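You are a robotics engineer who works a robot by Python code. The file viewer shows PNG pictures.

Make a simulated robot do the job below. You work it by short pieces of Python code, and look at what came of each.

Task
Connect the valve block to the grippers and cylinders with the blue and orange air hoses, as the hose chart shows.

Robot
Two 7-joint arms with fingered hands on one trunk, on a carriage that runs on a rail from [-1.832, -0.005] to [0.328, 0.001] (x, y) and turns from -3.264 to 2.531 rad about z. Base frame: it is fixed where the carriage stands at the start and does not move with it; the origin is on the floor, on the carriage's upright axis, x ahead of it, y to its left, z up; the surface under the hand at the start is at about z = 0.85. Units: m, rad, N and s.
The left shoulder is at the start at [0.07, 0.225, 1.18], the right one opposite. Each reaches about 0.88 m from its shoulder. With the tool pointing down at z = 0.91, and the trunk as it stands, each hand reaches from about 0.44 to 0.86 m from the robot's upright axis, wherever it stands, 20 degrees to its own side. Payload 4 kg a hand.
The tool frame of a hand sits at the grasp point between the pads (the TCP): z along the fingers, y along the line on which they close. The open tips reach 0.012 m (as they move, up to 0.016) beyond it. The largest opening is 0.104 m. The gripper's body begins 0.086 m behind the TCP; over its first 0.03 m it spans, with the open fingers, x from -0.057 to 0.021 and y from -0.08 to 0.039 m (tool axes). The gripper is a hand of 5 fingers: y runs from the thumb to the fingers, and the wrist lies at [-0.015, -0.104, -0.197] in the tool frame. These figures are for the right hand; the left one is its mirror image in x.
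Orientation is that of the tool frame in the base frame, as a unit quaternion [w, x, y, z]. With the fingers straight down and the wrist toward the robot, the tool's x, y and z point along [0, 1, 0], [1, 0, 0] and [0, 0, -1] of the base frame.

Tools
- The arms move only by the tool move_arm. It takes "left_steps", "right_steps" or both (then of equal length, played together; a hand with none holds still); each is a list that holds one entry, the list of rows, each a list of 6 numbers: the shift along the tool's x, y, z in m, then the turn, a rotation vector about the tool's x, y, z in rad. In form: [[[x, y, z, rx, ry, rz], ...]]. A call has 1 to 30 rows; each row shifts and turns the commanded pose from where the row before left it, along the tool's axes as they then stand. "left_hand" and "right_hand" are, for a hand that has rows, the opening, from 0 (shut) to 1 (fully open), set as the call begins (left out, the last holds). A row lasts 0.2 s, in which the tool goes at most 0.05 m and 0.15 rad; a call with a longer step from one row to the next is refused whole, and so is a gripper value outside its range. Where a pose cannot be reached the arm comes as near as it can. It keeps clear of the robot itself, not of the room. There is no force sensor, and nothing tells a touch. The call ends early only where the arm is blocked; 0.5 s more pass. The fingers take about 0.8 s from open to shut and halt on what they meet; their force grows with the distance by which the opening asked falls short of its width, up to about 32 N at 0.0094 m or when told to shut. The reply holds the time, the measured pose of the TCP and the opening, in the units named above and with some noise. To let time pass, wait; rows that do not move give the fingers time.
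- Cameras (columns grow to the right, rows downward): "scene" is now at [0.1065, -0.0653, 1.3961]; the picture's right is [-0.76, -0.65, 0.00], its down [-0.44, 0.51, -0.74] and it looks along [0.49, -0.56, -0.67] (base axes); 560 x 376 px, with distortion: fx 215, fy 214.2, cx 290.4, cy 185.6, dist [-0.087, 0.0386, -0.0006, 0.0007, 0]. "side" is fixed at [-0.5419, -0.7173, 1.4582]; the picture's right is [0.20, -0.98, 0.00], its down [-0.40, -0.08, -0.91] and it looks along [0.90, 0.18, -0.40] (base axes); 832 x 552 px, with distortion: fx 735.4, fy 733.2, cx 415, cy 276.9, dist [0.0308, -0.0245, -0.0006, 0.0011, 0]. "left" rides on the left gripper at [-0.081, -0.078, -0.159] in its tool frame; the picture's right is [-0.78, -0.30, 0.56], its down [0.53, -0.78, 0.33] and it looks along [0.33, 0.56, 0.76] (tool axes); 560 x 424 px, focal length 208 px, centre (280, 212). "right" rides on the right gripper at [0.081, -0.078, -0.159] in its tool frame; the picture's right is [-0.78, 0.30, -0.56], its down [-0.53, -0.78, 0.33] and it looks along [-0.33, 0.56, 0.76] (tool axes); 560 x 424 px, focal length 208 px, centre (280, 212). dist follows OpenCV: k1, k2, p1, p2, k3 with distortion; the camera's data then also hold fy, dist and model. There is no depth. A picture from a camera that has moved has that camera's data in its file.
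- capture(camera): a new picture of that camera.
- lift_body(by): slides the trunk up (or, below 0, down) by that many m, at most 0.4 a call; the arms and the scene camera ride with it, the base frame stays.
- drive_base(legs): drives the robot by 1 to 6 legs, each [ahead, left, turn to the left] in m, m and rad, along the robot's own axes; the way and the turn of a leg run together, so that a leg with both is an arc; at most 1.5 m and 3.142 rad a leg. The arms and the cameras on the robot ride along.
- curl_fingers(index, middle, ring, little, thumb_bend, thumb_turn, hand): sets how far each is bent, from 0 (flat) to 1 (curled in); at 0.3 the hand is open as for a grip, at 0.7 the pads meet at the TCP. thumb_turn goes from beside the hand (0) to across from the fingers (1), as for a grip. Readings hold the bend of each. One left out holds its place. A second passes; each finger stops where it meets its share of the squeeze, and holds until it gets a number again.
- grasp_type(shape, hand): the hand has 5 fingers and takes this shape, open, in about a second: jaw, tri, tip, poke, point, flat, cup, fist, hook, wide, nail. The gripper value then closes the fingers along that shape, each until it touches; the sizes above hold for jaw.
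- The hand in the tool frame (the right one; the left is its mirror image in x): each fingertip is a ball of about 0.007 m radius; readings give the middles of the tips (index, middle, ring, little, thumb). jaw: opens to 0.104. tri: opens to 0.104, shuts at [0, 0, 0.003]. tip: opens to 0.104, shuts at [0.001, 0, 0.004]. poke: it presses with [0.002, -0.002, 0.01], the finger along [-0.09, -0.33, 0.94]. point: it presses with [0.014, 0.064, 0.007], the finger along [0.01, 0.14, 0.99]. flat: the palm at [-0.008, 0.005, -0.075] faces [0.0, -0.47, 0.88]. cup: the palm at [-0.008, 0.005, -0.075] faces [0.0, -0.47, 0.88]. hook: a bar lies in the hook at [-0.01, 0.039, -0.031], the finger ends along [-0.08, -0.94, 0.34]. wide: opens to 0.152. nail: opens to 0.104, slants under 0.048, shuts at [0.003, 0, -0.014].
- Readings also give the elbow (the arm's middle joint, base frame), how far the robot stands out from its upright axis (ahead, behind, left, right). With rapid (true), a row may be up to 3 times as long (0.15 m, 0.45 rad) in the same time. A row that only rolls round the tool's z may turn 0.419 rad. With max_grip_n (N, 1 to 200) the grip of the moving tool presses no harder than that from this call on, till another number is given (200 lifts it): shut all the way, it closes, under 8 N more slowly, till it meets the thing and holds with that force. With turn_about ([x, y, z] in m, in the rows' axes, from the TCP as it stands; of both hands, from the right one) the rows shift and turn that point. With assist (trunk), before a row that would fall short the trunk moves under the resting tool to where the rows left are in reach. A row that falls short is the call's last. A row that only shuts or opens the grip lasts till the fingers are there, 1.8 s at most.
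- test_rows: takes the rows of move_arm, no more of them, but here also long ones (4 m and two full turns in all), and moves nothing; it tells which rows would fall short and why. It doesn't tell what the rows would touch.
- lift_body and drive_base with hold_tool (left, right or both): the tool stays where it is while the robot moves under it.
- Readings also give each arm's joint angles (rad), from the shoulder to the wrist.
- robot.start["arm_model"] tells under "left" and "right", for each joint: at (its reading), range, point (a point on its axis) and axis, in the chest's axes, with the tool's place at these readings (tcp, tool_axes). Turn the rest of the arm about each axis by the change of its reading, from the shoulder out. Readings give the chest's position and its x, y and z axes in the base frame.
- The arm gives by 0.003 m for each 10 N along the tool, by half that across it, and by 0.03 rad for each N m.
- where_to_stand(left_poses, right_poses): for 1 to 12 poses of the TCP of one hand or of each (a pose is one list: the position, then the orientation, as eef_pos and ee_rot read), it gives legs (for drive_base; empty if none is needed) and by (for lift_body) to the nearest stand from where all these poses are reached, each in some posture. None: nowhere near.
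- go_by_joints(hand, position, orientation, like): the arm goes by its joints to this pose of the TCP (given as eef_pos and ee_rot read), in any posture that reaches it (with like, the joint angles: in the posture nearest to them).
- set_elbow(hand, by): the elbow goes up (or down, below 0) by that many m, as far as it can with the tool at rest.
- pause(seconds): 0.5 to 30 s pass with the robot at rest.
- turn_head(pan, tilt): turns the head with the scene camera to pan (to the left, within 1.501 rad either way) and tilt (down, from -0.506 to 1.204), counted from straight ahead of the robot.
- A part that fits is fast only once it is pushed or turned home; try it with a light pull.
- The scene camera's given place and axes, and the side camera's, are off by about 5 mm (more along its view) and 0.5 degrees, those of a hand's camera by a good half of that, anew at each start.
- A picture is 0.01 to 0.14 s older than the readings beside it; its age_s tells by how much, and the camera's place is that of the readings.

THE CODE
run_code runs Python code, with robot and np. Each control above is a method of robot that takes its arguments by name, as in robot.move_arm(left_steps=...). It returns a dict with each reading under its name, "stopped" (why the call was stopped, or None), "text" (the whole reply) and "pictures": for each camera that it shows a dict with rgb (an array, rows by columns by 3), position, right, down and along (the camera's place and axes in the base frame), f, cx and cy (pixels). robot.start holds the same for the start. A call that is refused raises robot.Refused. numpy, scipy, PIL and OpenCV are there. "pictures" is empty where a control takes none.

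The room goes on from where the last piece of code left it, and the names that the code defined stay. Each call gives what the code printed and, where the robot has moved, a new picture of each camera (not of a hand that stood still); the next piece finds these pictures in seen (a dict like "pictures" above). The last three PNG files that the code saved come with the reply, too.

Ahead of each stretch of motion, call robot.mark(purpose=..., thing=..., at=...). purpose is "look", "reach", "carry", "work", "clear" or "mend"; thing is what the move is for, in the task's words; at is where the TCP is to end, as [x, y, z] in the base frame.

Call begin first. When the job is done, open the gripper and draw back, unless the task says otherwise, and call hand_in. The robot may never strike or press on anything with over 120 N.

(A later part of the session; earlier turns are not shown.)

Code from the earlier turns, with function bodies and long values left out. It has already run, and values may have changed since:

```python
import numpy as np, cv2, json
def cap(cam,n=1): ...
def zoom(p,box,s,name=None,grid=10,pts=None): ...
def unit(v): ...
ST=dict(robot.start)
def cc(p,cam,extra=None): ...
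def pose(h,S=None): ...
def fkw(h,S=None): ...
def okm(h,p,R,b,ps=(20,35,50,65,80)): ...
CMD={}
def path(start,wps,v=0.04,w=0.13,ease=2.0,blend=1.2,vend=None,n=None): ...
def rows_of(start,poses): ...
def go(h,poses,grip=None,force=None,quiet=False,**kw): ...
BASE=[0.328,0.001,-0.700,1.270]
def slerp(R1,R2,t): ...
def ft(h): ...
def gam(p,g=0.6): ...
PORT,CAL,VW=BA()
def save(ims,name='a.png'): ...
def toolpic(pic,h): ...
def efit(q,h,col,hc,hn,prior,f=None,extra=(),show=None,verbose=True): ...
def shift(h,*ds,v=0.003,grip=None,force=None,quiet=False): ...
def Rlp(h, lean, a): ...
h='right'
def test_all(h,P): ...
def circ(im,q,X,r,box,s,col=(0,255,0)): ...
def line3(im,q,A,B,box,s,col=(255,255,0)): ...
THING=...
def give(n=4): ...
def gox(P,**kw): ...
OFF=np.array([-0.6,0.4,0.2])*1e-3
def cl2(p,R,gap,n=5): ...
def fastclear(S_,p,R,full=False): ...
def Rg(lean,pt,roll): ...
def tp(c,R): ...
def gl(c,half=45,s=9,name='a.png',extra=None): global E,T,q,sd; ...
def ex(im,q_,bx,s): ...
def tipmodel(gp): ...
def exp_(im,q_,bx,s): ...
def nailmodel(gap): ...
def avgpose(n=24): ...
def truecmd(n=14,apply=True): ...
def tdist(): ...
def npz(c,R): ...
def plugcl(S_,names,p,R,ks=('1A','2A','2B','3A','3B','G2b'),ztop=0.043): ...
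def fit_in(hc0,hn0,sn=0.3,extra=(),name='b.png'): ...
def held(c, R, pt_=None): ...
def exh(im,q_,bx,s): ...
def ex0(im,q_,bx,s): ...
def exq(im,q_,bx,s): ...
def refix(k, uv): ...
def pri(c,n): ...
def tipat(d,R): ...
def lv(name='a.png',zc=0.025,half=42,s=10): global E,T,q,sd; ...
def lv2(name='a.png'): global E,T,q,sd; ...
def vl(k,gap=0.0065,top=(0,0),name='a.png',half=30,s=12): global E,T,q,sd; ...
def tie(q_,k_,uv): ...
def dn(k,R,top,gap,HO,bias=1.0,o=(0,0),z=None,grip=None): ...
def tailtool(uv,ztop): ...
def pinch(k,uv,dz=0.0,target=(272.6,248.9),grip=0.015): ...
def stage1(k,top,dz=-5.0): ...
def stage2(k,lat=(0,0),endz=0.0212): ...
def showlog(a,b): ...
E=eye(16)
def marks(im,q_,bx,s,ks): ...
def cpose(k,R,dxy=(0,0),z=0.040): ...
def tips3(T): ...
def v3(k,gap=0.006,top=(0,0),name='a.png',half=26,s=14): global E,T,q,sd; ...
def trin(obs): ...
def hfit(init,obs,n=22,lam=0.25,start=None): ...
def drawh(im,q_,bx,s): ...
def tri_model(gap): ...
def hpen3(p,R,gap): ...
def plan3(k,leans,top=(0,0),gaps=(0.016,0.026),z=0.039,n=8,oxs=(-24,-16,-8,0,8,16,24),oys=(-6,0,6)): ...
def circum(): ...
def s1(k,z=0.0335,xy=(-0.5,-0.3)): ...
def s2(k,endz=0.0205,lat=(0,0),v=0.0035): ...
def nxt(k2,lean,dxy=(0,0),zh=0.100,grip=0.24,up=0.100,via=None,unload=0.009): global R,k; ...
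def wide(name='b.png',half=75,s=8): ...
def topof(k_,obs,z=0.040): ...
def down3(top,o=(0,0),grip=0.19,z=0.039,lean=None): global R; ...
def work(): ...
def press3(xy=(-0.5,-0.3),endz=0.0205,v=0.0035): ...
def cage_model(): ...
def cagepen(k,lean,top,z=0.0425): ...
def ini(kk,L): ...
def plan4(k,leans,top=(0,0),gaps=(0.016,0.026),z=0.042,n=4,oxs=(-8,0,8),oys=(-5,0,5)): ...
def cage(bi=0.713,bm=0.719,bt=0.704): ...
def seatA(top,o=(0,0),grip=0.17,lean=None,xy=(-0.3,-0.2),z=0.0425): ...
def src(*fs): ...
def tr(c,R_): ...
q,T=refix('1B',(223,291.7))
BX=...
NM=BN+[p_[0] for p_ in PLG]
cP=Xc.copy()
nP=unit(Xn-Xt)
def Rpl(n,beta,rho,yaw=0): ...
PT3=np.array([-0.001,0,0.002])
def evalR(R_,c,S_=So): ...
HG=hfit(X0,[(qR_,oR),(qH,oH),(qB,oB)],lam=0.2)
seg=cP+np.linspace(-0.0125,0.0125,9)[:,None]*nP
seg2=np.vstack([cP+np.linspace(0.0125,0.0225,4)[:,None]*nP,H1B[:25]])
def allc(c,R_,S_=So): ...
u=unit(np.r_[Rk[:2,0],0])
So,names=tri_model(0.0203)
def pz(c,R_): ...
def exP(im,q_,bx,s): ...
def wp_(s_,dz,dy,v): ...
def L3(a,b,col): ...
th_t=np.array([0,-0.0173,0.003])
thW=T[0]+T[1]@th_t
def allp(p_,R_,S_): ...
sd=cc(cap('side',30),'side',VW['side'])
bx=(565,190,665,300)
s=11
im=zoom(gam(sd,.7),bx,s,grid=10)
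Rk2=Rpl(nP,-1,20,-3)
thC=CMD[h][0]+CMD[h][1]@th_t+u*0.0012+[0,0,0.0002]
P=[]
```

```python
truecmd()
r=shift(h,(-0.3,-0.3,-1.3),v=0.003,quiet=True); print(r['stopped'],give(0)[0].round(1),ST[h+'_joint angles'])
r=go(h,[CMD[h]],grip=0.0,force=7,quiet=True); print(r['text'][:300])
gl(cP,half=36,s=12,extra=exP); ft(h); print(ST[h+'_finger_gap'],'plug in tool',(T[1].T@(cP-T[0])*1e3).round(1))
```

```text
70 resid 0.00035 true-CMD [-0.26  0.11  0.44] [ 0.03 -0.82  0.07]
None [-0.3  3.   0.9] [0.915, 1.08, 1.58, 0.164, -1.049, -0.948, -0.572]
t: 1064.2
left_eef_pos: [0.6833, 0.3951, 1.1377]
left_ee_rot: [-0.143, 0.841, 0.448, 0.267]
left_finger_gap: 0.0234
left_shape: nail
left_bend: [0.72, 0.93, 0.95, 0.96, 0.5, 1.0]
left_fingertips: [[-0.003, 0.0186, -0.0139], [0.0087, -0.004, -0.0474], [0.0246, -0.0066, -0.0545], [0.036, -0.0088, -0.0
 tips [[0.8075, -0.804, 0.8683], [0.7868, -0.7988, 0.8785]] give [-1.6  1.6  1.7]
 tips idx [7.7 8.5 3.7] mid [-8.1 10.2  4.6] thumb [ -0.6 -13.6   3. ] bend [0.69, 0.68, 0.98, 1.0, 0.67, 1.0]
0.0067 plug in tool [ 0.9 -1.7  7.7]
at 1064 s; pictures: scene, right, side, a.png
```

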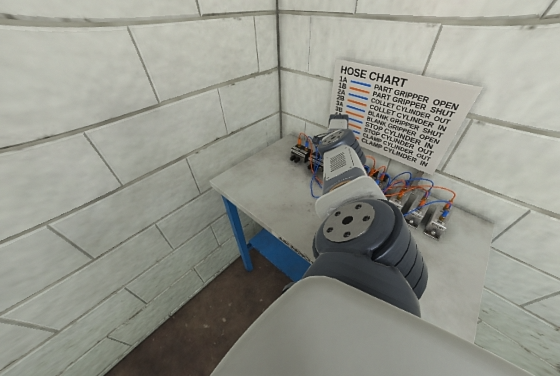

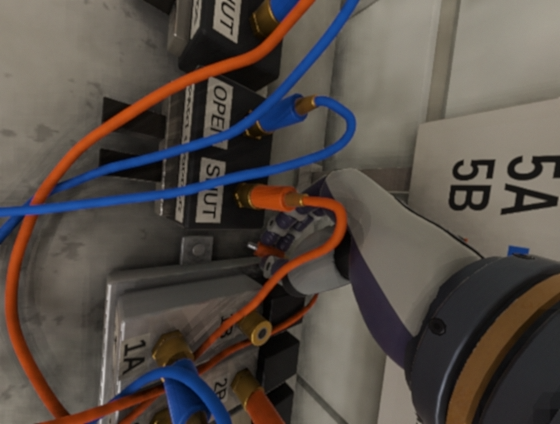

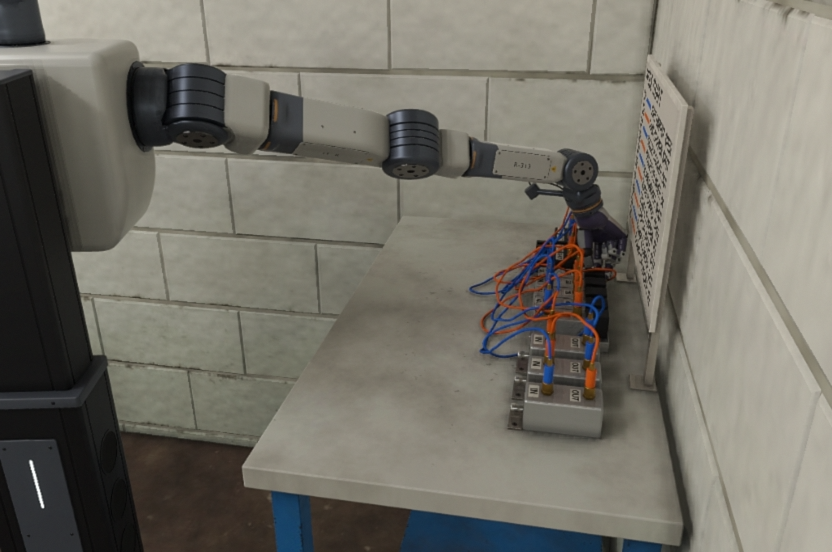

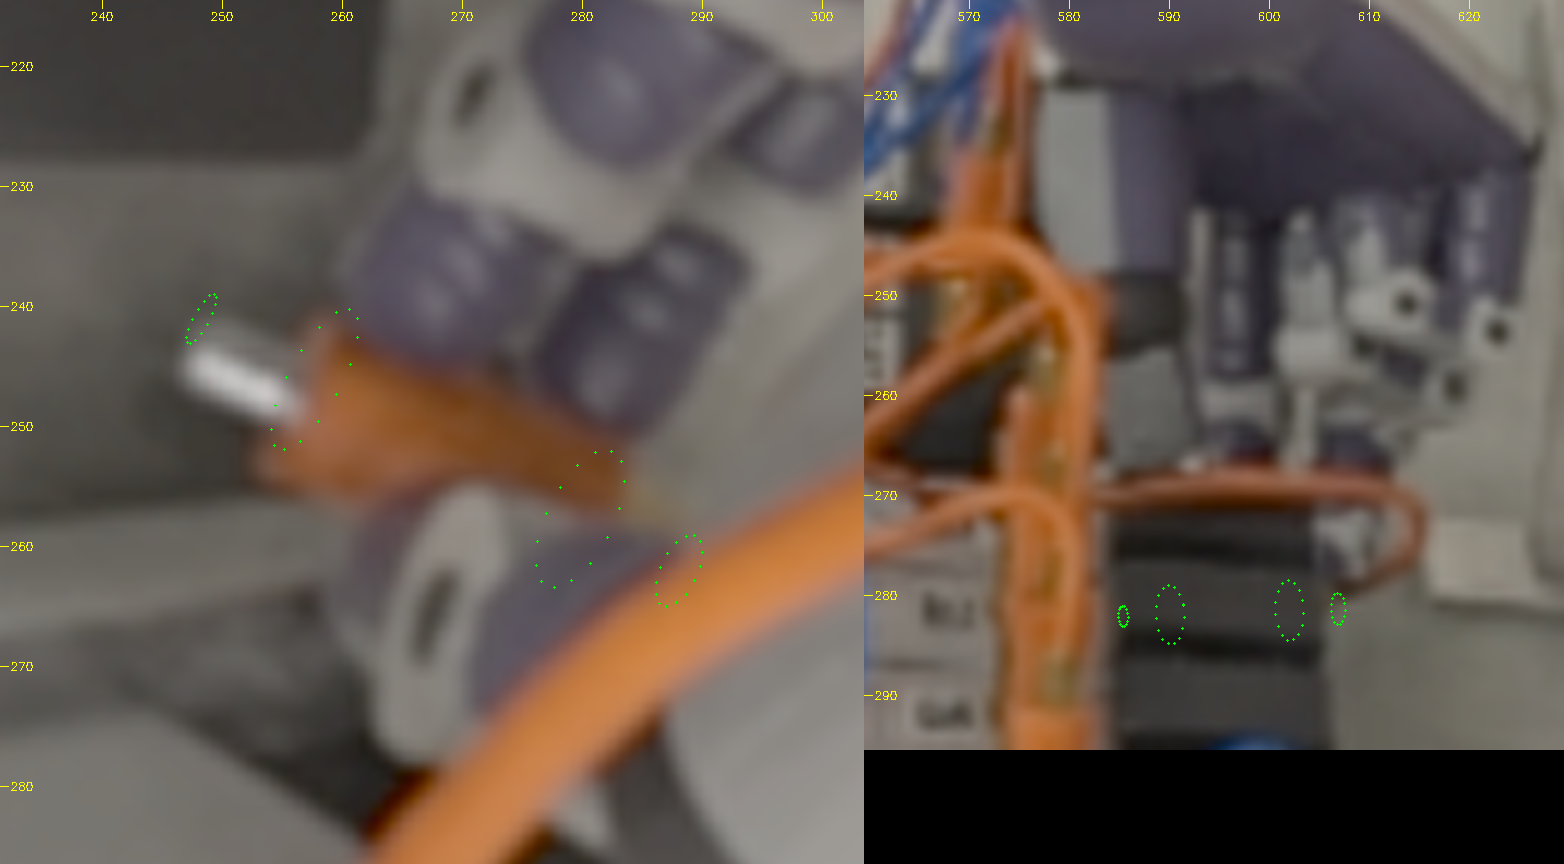

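```python
p,R=CMD[h]; Rl=Rpl(nP,-1,17,-3); c_=p+R@PT3
P=path(CMD[h],[(c_+[0.001,0.001,0.005]-R@PT3,R,0.003),(c_+[0.002,0.005,0.016]-Rl@PT3,Rl,0.005)],ease=1.0,w=0.03)
print([allp(p_+OFF,R_,So)[:2] for p_,R_ in P]); r=gox(P,quiet=True); print(r and r['stopped']); R=Rl
gl(CMD[h][0]+R@PT3,half=36,s=12,extra=exP); ft(h); print(ST[h+'_finger_gap'])
```

```text
[[(0.9, 'Vb', 'thumb'), (1.6, 'G2hose', 'palm')], [(2.3, 'chart', 'little'), (2.8, 'G2hose', 'palm')], [(3.4, 'chart', 'little'), (3.5, 'G2hose', 'thumb')], [(4.4, 'G2hose', 'thumb'), (4.6, 'V', 'thumb')], [(4.3, 'G2hose', 'palm'), (4.5, 'V', 'thumb')], [(4.4, 'V', 'thumb'), (4.5, 'G2hose', 'palm')]]
None
 tips [[0.8096, -0.7987, 0.8835], [0.7905, -0.7941, 0.8931]] give [-0.7  1.9  0.7]
 tips idx [8.  8.3 3.7] mid [-9.1 10.6  4.1] thumb [  0.  -12.    2.1] bend [0.68, 0.67, 1.0, 1.0, 0.67, 1.0]
0.006
at 1066 s; pictures: scene, right, side, a.png
```

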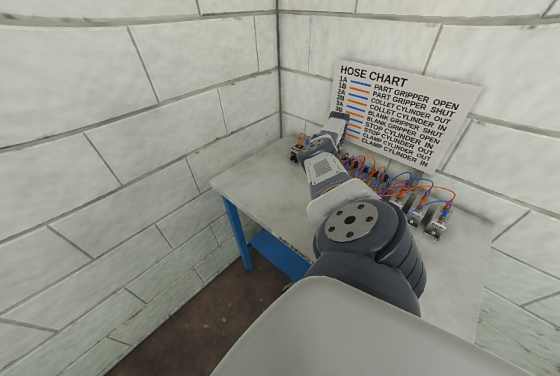

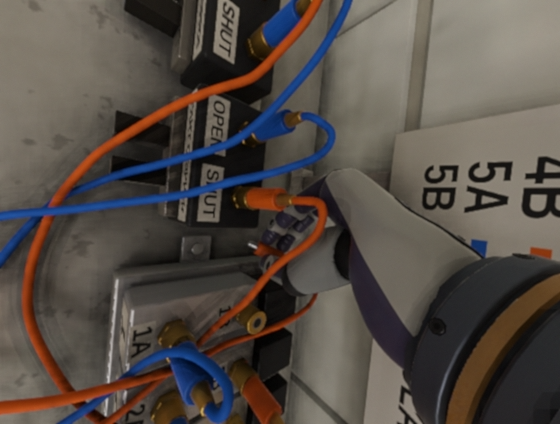

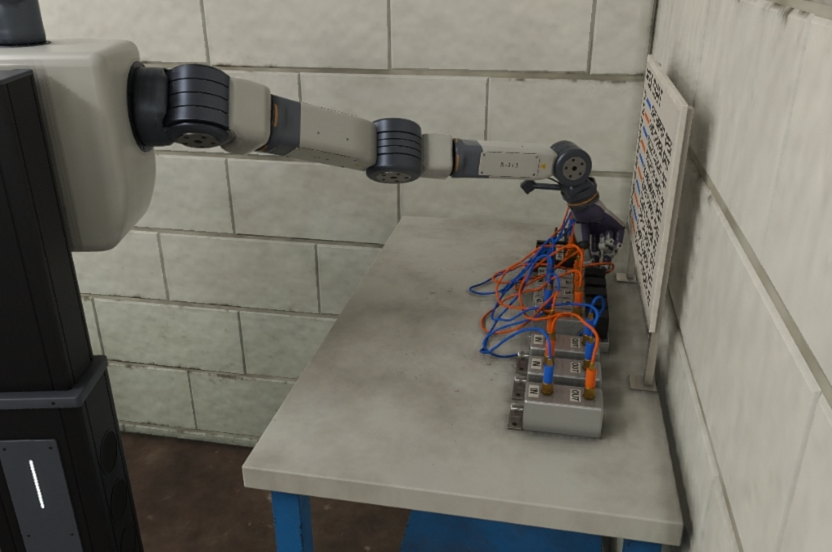

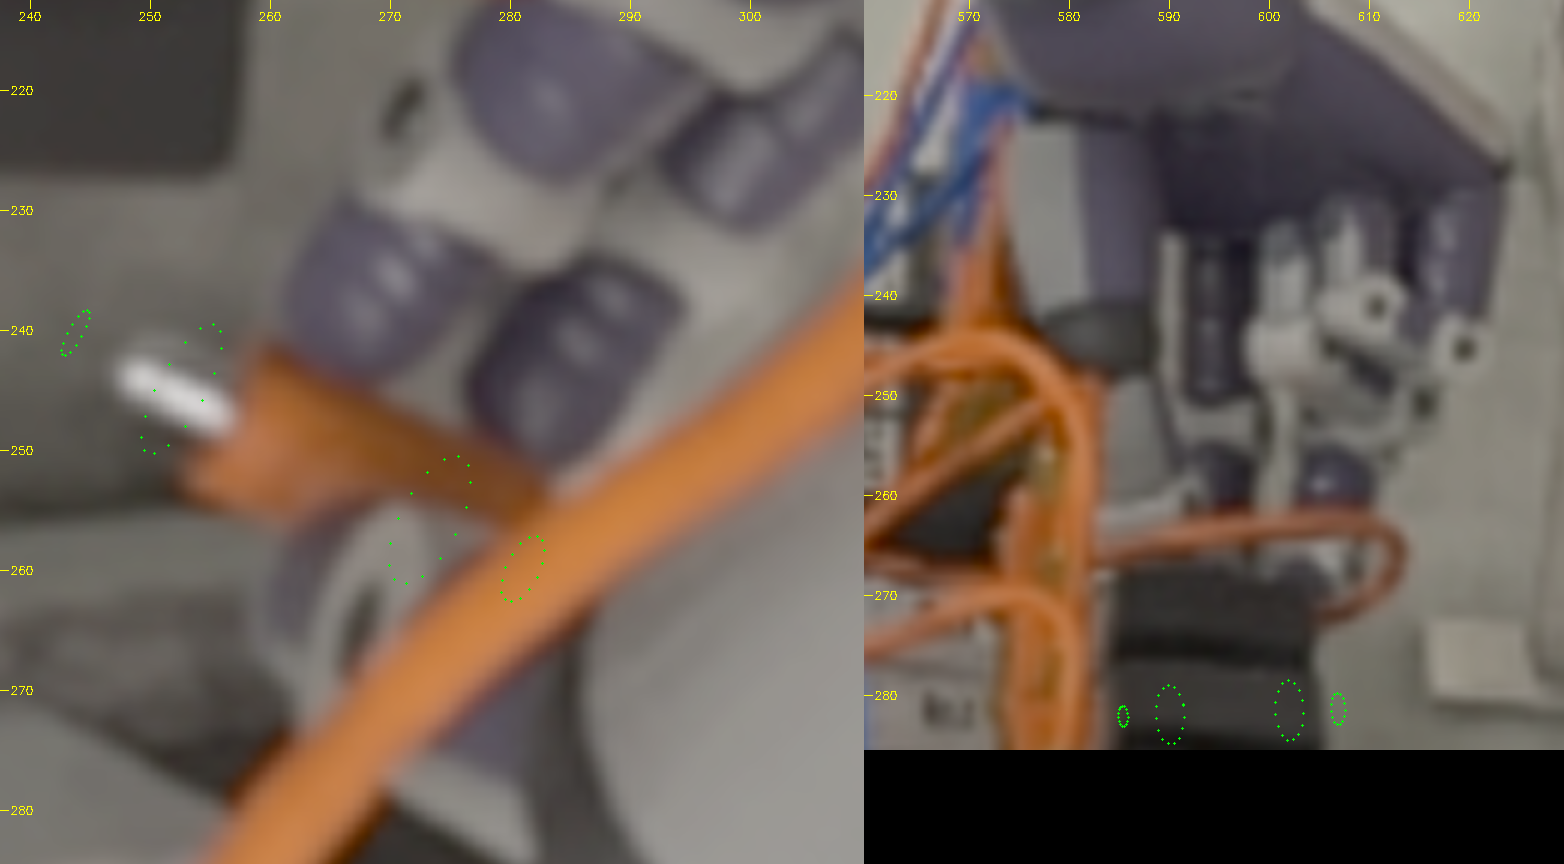

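```python
def pri3(c,n):
    f_=np.array(ST[h+'_fingertips']); out=[]
    for i,r_ in ((0,0.007),(1,0.007),(4,0.0075)):
        d=f_[i]-c; d=d-n*(d@n); out.append((np.linalg.norm(d)-r_-0.0053)/0.001)
    return out+[(c[2]-0.008)/0.004,n[2]/0.2]
ims=[]; hc,hn=efit(toolpic(E['pc'],h),h,'o',(0.001,-0.0017,0.0085),(1,-0.07,-0.02),pri3,f=np.array(ST[h+'_fingertips']),show=ims); save(ims,'a.png')
Sc_,names=tri_model(0.0115)
for L_ in (62,70,78):
  for a_ in (-8,-12):
    R_=Rlp(h,L_,a_); p_=PORT['1B']+[0,0,0.00575]-R_@np.array([0,0,0.003]); print(L_,a_,[x for x in allp(p_,R_,Sc_) if x[1] not in('plug','ends')][:4],okm(h,p_,R_,BASE))
```

```text
in hand mm [ 0.9 -1.5  9.4] n [ 0.959 -0.053  0.278] a 73.9 tip [22.5 -2.7 15.6] fat [-0.47  0.5 ] pts 41 4 rms 0.31
62 -8 [(1.0, '1B', 'thumb'), (4.3, '2B', 'thumb'), (8.0, 'G2hose', 'index'), (8.5, 'Vs', 'mid')] 9
62 -12 [(1.0, '1B', 'thumb'), (2.4, '2B', 'thumb'), (7.9, 'Vs', 'mid'), (8.3, 'G2hose', 'index')] 9
70 -8 [(1.0, '1B', 'thumb'), (2.6, '2B', 'thumb'), (5.8, 'G2hose', 'index'), (8.6, 'Vs', 'mid')] 9
70 -12 [(1.0, '1B', 'thumb'), (1.3, '2B', 'thumb'), (6.5, 'G2hose', 'index'), (8.0, 'Vs', 'mid')] 9
78 -8 [(1.0, '1B', 'thumb'), (2.0, '2B', 'thumb'), (3.8, 'G2hose', 'index'), (8.8, 'Vs', 'mid')] 8
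78 -12 [(1.0, '1B', 'thumb'), (1.4, '2B', 'thumb'), (4.6, 'G2hose', 'index'), (8.2, 'Vs', 'mid')] 8
at 1066 s; pictures: a.png
```

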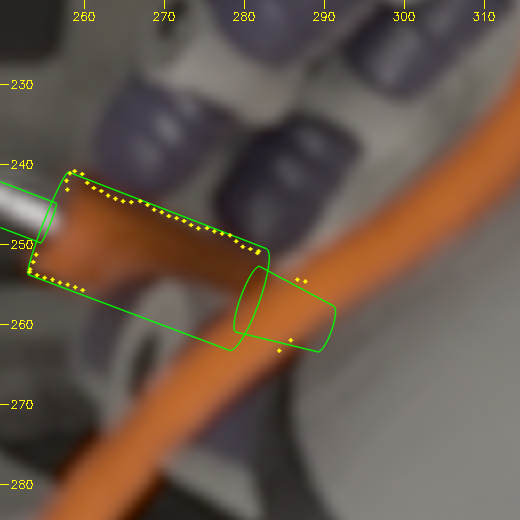

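```python
hc0=np.array([0.0009,-0.0015,0.009]); Rb=Rlp(h,63,-10); ub=unit(np.r_[Rb[:2,0],0]); cB=PORT['1B']+[0,0,0.00575]-ub*0.002+Rb[:,1]*0.0005
def ph(c,R_): return (np.array(c)-R_@hc0-OFF,R_)
cn=CMD[h][0]+OFF+CMD[h][1]@hc0; print(cn)
Rm=slerp(CMD[h][1],Rb,0.3); Rm2=slerp(CMD[h][1],Rb,0.65)
P=path(CMD[h],[ph((0.798,-0.792,0.912),Rm)+(0.008,),ph((0.783,-0.783,0.936),Rm2)+(0.009,),ph(cB+[0.002,-0.002,0.012],Rb)+(0.009,),ph(cB+[0,0,0.005],Rb)+(0.004,)],ease=1.5,w=0.06)
for p_,R_ in P: print((p_+OFF+R_@hc0).round(3),[x for x in allp(p_+OFF,R_,Sc_) if x[1] not in('plug','ends')][:3])
print(test_all(h,P)[:50])
```

```text
[ 0.7965 -0.7999  0.8829]
[ 0.797 -0.799  0.885] [(6.6, 'G2hose', 'palm'), (7.9, 'V', 'thumb'), (8.5, 'chart', 'little')]
[ 0.797 -0.797  0.892] [(8.8, 'V', 'thumb'), (8.8, 'chart', 'little'), (9.7, 'Vs', 'thumb')]
[ 0.797 -0.795  0.9  ] [(9.2, 'chart', 'little'), (10.1, 'V', 'thumb'), (10.3, 'Vs', 'thumb')]
[ 0.798 -0.793  0.908] [(9.1, 'chart', 'little'), (12.3, 'Vs', 'thumb'), (13.8, 'V', 'thumb')]
[ 0.796 -0.791  0.915] [(9.0, 'chart', 'little'), (14.8, 'Vs', 'thumb'), (18.1, 'V', 'thumb')]
[ 0.792 -0.788  0.922] [(8.8, 'chart', 'little'), (17.7, 'Vs', 'thumb'), (18.8, '1B', 'thumb')]
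[ 0.787 -0.786  0.929] [(8.7, 'chart', 'little'), (18.1, '1B', 'thumb'), (21.7, 'G2hose', 'thumb')]
[ 0.782 -0.783  0.935] [(8.9, 'chart', 'little'), (18.1, 'G2hose', 'index'), (18.7, '1B', 'thumb')]
[ 0.776 -0.779  0.936] [(10.1, 'chart', 'little'), (15.9, 'G2hose', 'index'), (16.9, '1B', 'thumb')]
[ 0.769 -0.774  0.937] [(11.7, 'chart', 'little'), (13.7, 'G2hose', 'index'), (16.2, '1B', 'thumb')]
[ 0.762 -0.77   0.937] [(12.8, '2B', 'thumb'), (13.3, 'chart', 'little'), (13.9, 'G2hose', 'index')]
[ 0.759 -0.768  0.935] [(8.2, '2B', 'thumb'), (13.8, 'G2hose', 'index'), (13.9, '1B', 'thumb')]
[ 0.758 -0.767  0.931] [(6.5, '2B', 'thumb'), (10.8, '1B', 'thumb'), (12.8, 'G2hose', 'index')]
[ 0.757 -0.766  0.93 ] [(6.1, '2B', 'thumb'), (9.7, '1B', 'thumb'), (12.5, 'G2hose', 'index')]
every row is in reach
right fingertips at the last
at 1066 s; pictures: scene, side
```

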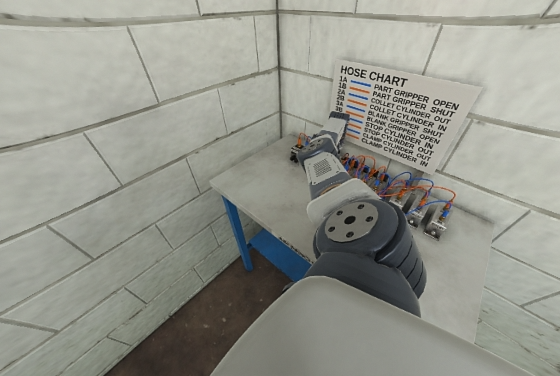

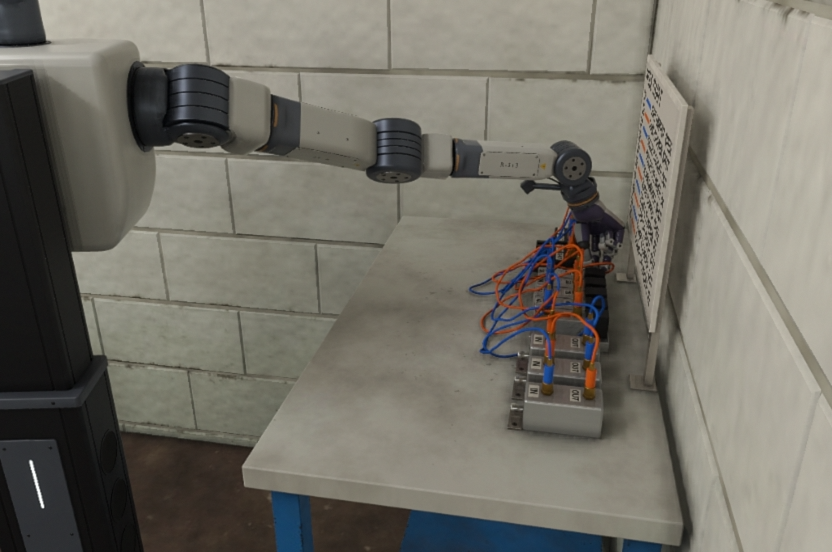

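```python
robot.mark(purpose='carry',thing=THING['1B'],at=[float(x) for x in P[-1][0]])
r=go(h,P,quiet=True); print(r['stopped']); R=Rb
def exB(im,q_,bx,s): circ(im,q_,PORT['1B'],0.003,bx,s,(255,0,255)); circ(im,q_,PORT['1B'],0.0078,bx,s,(255,0,255))
gl(PORT['1B']+[0,0,0.01],half=40,s=11,extra=exB); ft(h); print(ST[h+'_finger_gap'])
```

```text
None
 tips [[0.7688, -0.7654, 0.9366], [0.747, -0.7634, 0.9368]] give [-0.   1.2  0.1]
 tips idx [8.  8.3 3.7] mid [-9.1 10.6  4.1] thumb [  0.  -12.    2.1] bend [0.68, 0.67, 1.0, 1.0, 0.67, 1.0]
0.006
at 1069 s; pictures: scene, right, side, a.png
```

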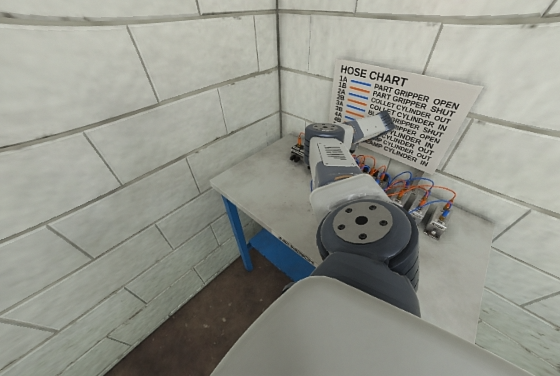

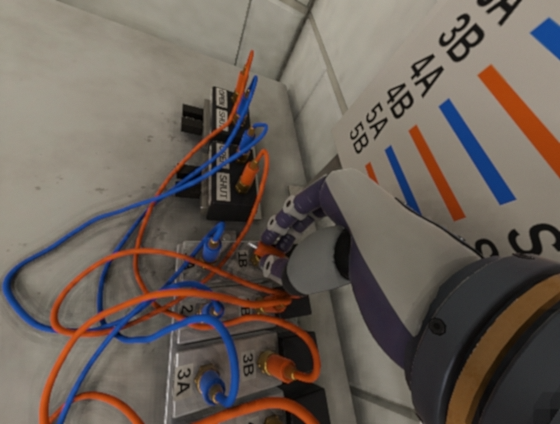

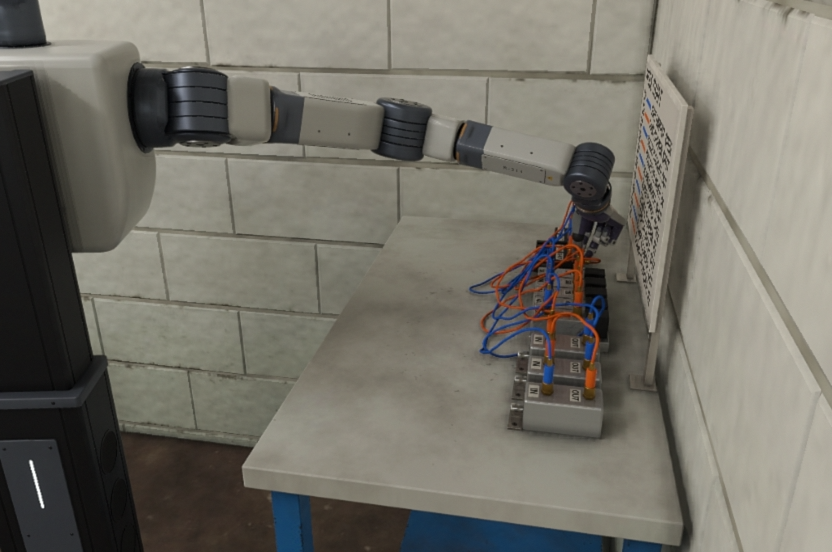

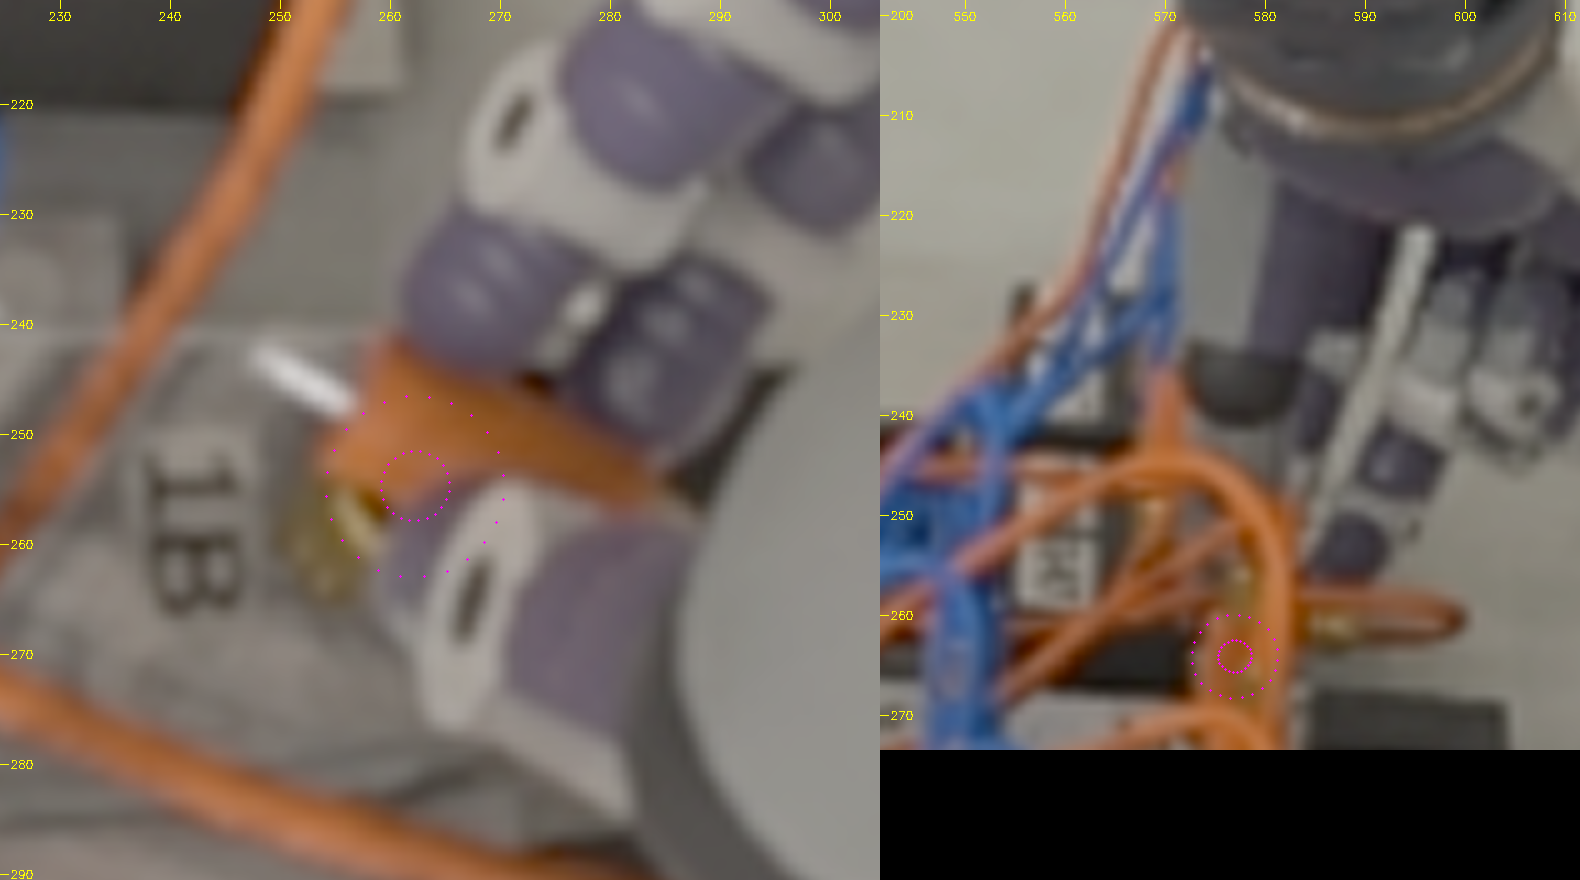

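```python
r=shift(h,(0,-0.6,-4),(0,-0.6,-6.5),v=0.003,quiet=True); print(give(0)[0].round(1),ST[h+'_finger_gap']); ft(h)
r=go(h,path(CMD[h],[(CMD[h][0]+[0,0,-0.003],R,0.0015)],ease=1),grip=0.0,force=3,quiet=True)
gl(PORT['1B']+[0,0,0.01],half=40,s=11,extra=exB); ft(h); print(ST[h+'_finger_gap'])
```

```text
[-0.5  1.3  1.9] 0.0058
 tips idx [8.6 8.3 4.1] mid [-9.1 10.6  4.1] thumb [  0.  -12.    2.1] bend [0.68, 0.68, 1.0, 1.0, 0.67, 1.0]
 tips [[0.7691, -0.7654, 0.9314], [0.7459, -0.7632, 0.9305]] give [-0.4  1.9  4.8]
 tips idx [8.6 8.3 4.1] mid [-9.1 10.6  4.1] thumb [  0.  -13.4   3.5] bend [0.68, 0.67, 0.99, 1.0, 0.67, 1.0]
0.0058
at 1071 s; pictures: scene, right, side, a.png
```

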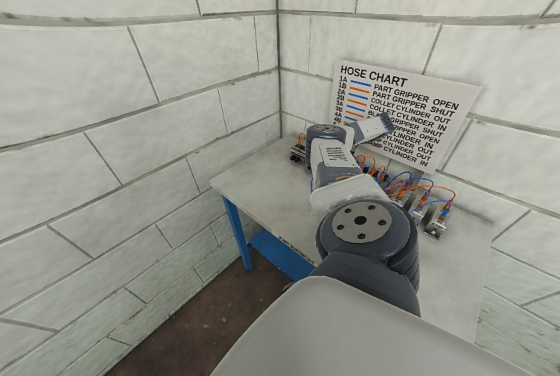

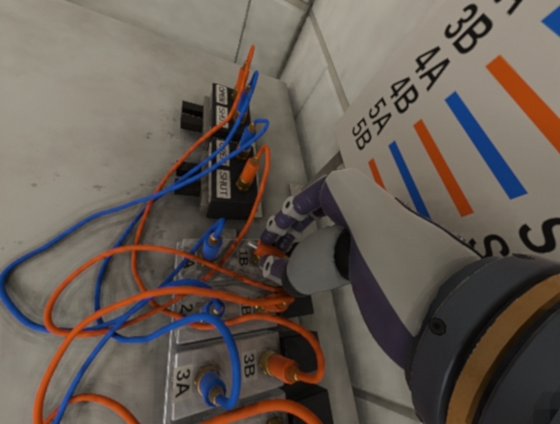

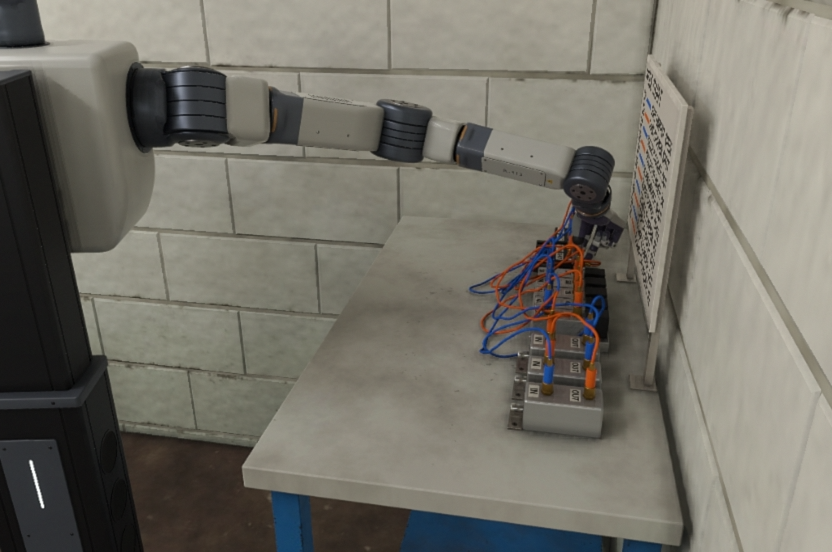

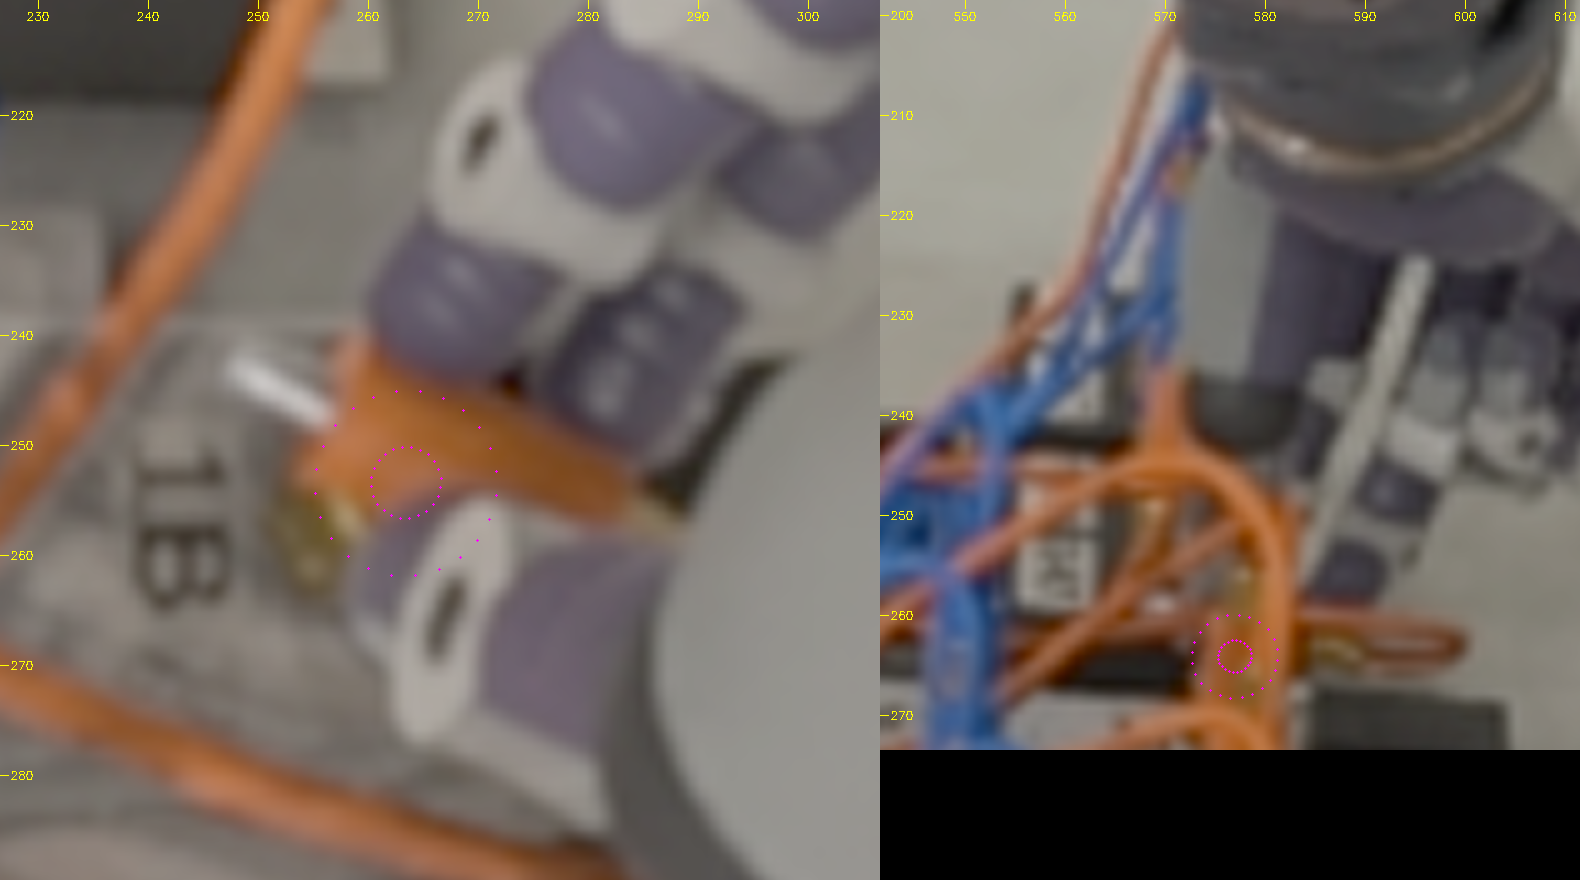

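```python
r=go(h,path(CMD[h],[(CMD[h][0]+[0,-0.0005,-0.0015],R,0.0008)],ease=1),grip=0.106,force=7,quiet=True)
gl(PORT['1B']+[0,0,0.01],half=40,s=11,extra=exB); ft(h); print(ST[h+'_finger_gap'])
```

```text
tips [[0.7716, -0.7667, 0.9257], [0.7445, -0.7633, 0.9249]] give [-1.7  3.   1.2]
 tips idx [ 8.9 10.9  4.8] mid [-8.9 13.2  4.9] thumb [ -0.4 -14.8   3.9] bend [0.66, 0.65, 0.99, 1.0, 0.65, 1.0]
0.0095
at 1073 s; pictures: scene, right, side, a.png
```

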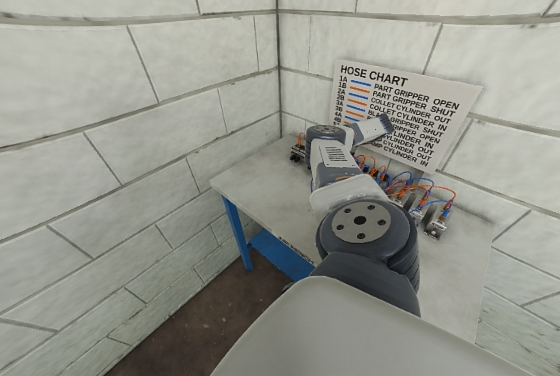

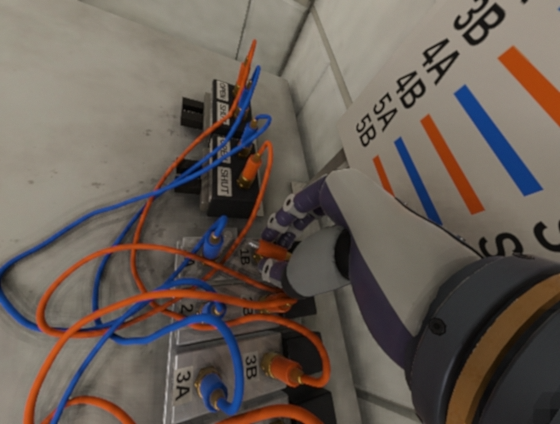

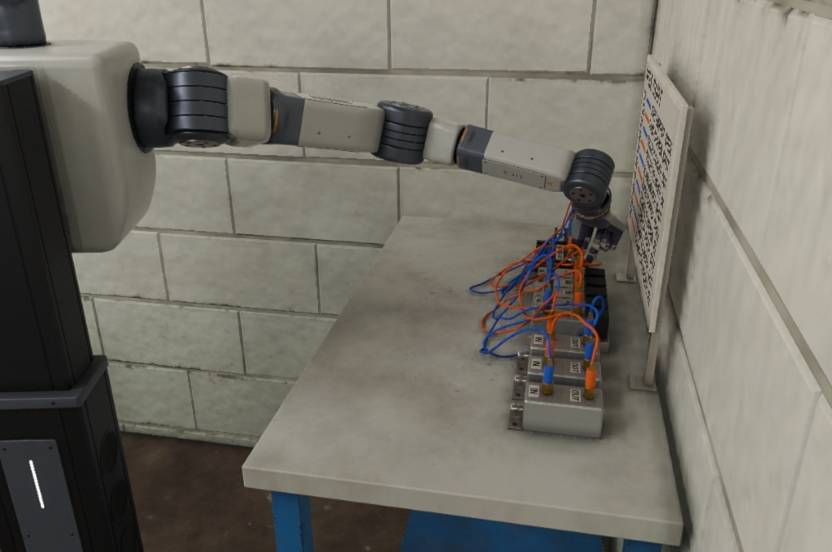

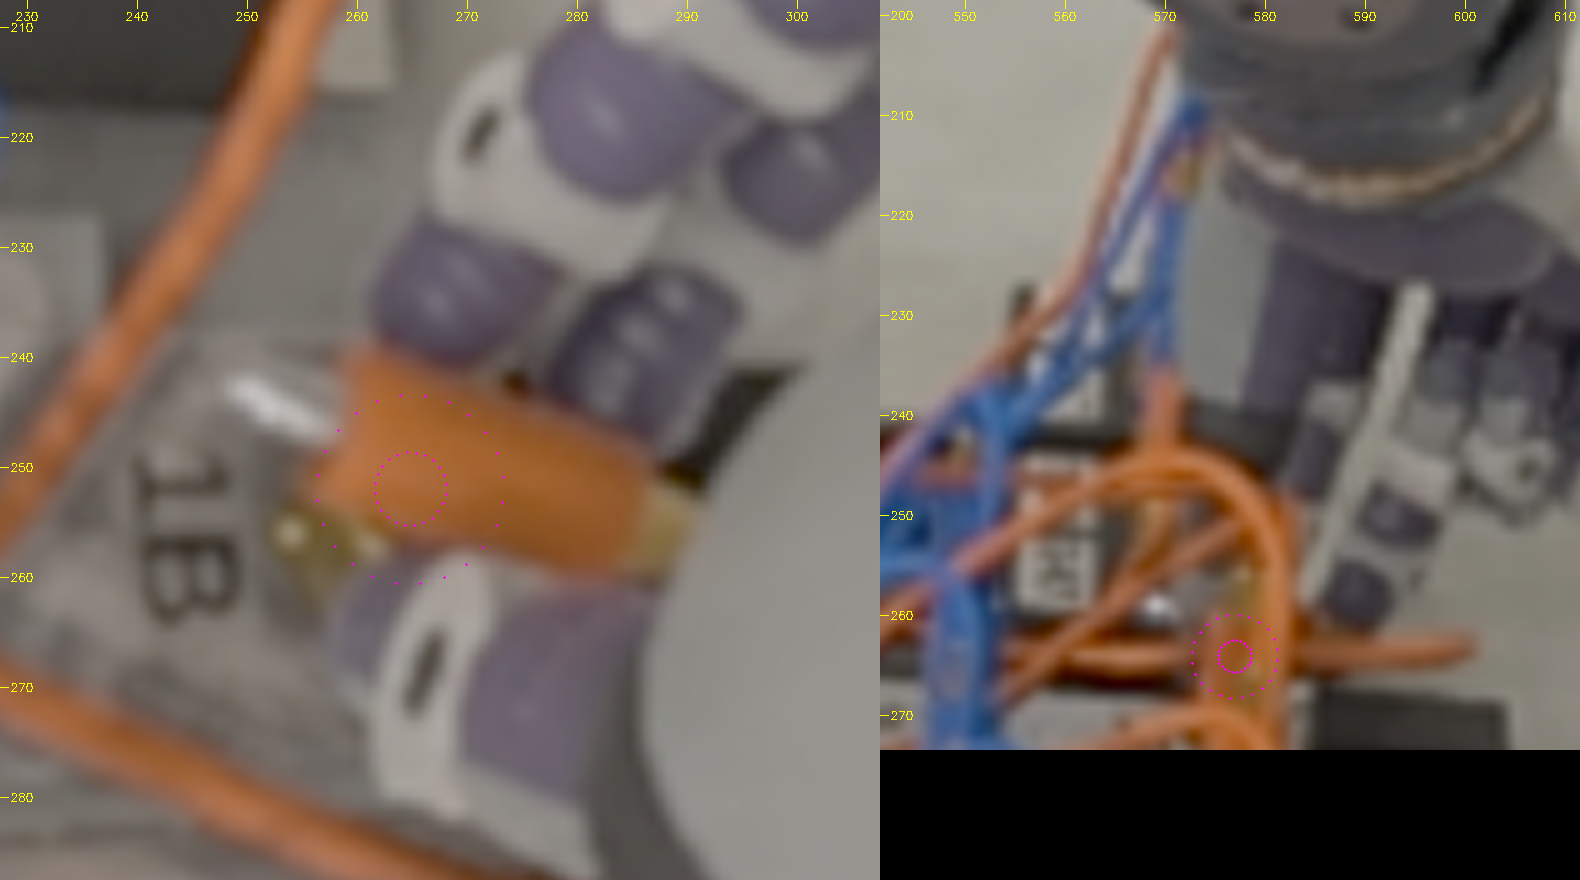

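```python
r=go(h,[CMD[h]],grip=0.0,force=14,quiet=True); print(ST[h+'_finger_gap']); ft(h)
r=shift(h,(0,0,5),(0,0,16),v=0.006,quiet=True)
gl(PORT['1B']+[0,0,0.02],half=40,s=11,extra=exB); ft(h); print(ST[h+'_finger_gap'])
def pri3(c,n):
    f_=np.array(ST[h+'_fingertips']); out=[]
    for i,r_ in ((0,0.007),(1,0.007),(4,0.0075)):
        d=f_[i]-c; d=d-n*(d@n); out.append((np.linalg.norm(d)-r_-0.0053)/0.001)
    return out+[(c[2]-0.004)/0.0015,(n[2]-0.15)/0.08]
ims=[]; hc,hn=efit(toolpic(E['pc'],h),h,'o',(0.0,-0.0015,0.004),(1,-0.1,0.15),pri3,f=np.array(ST[h+'_fingertips']),show=ims); save(ims,'b.png')
```

```text
0.0045
 tips idx [9.5 7.7 5.3] mid [-8.2 10.2  4.2] thumb [ -0.8 -13.9   3.5] bend [0.68, 0.68, 0.96, 0.97, 0.67, 1.0]
 tips [[0.7682, -0.7651, 0.9419], [0.7464, -0.7647, 0.9408]] give [-2.   1.8  0.3]
 tips idx [9.  7.1 3.7] mid [-8.2 10.2  4.2] thumb [ -0.6 -12.5   3.1] bend [0.68, 0.68, 1.0, 1.0, 0.67, 1.0]
0.0042
 in hand mm [ 1.8 -2.7  1.7] n [ 0.968 -0.215  0.131] a 82.3 tip [23.6 -7.5  4.7] fat [-0.04 -0.44] pts 41 7 rms 0.32
at 1075 s; pictures: scene, right, side, a.png, b.png
```

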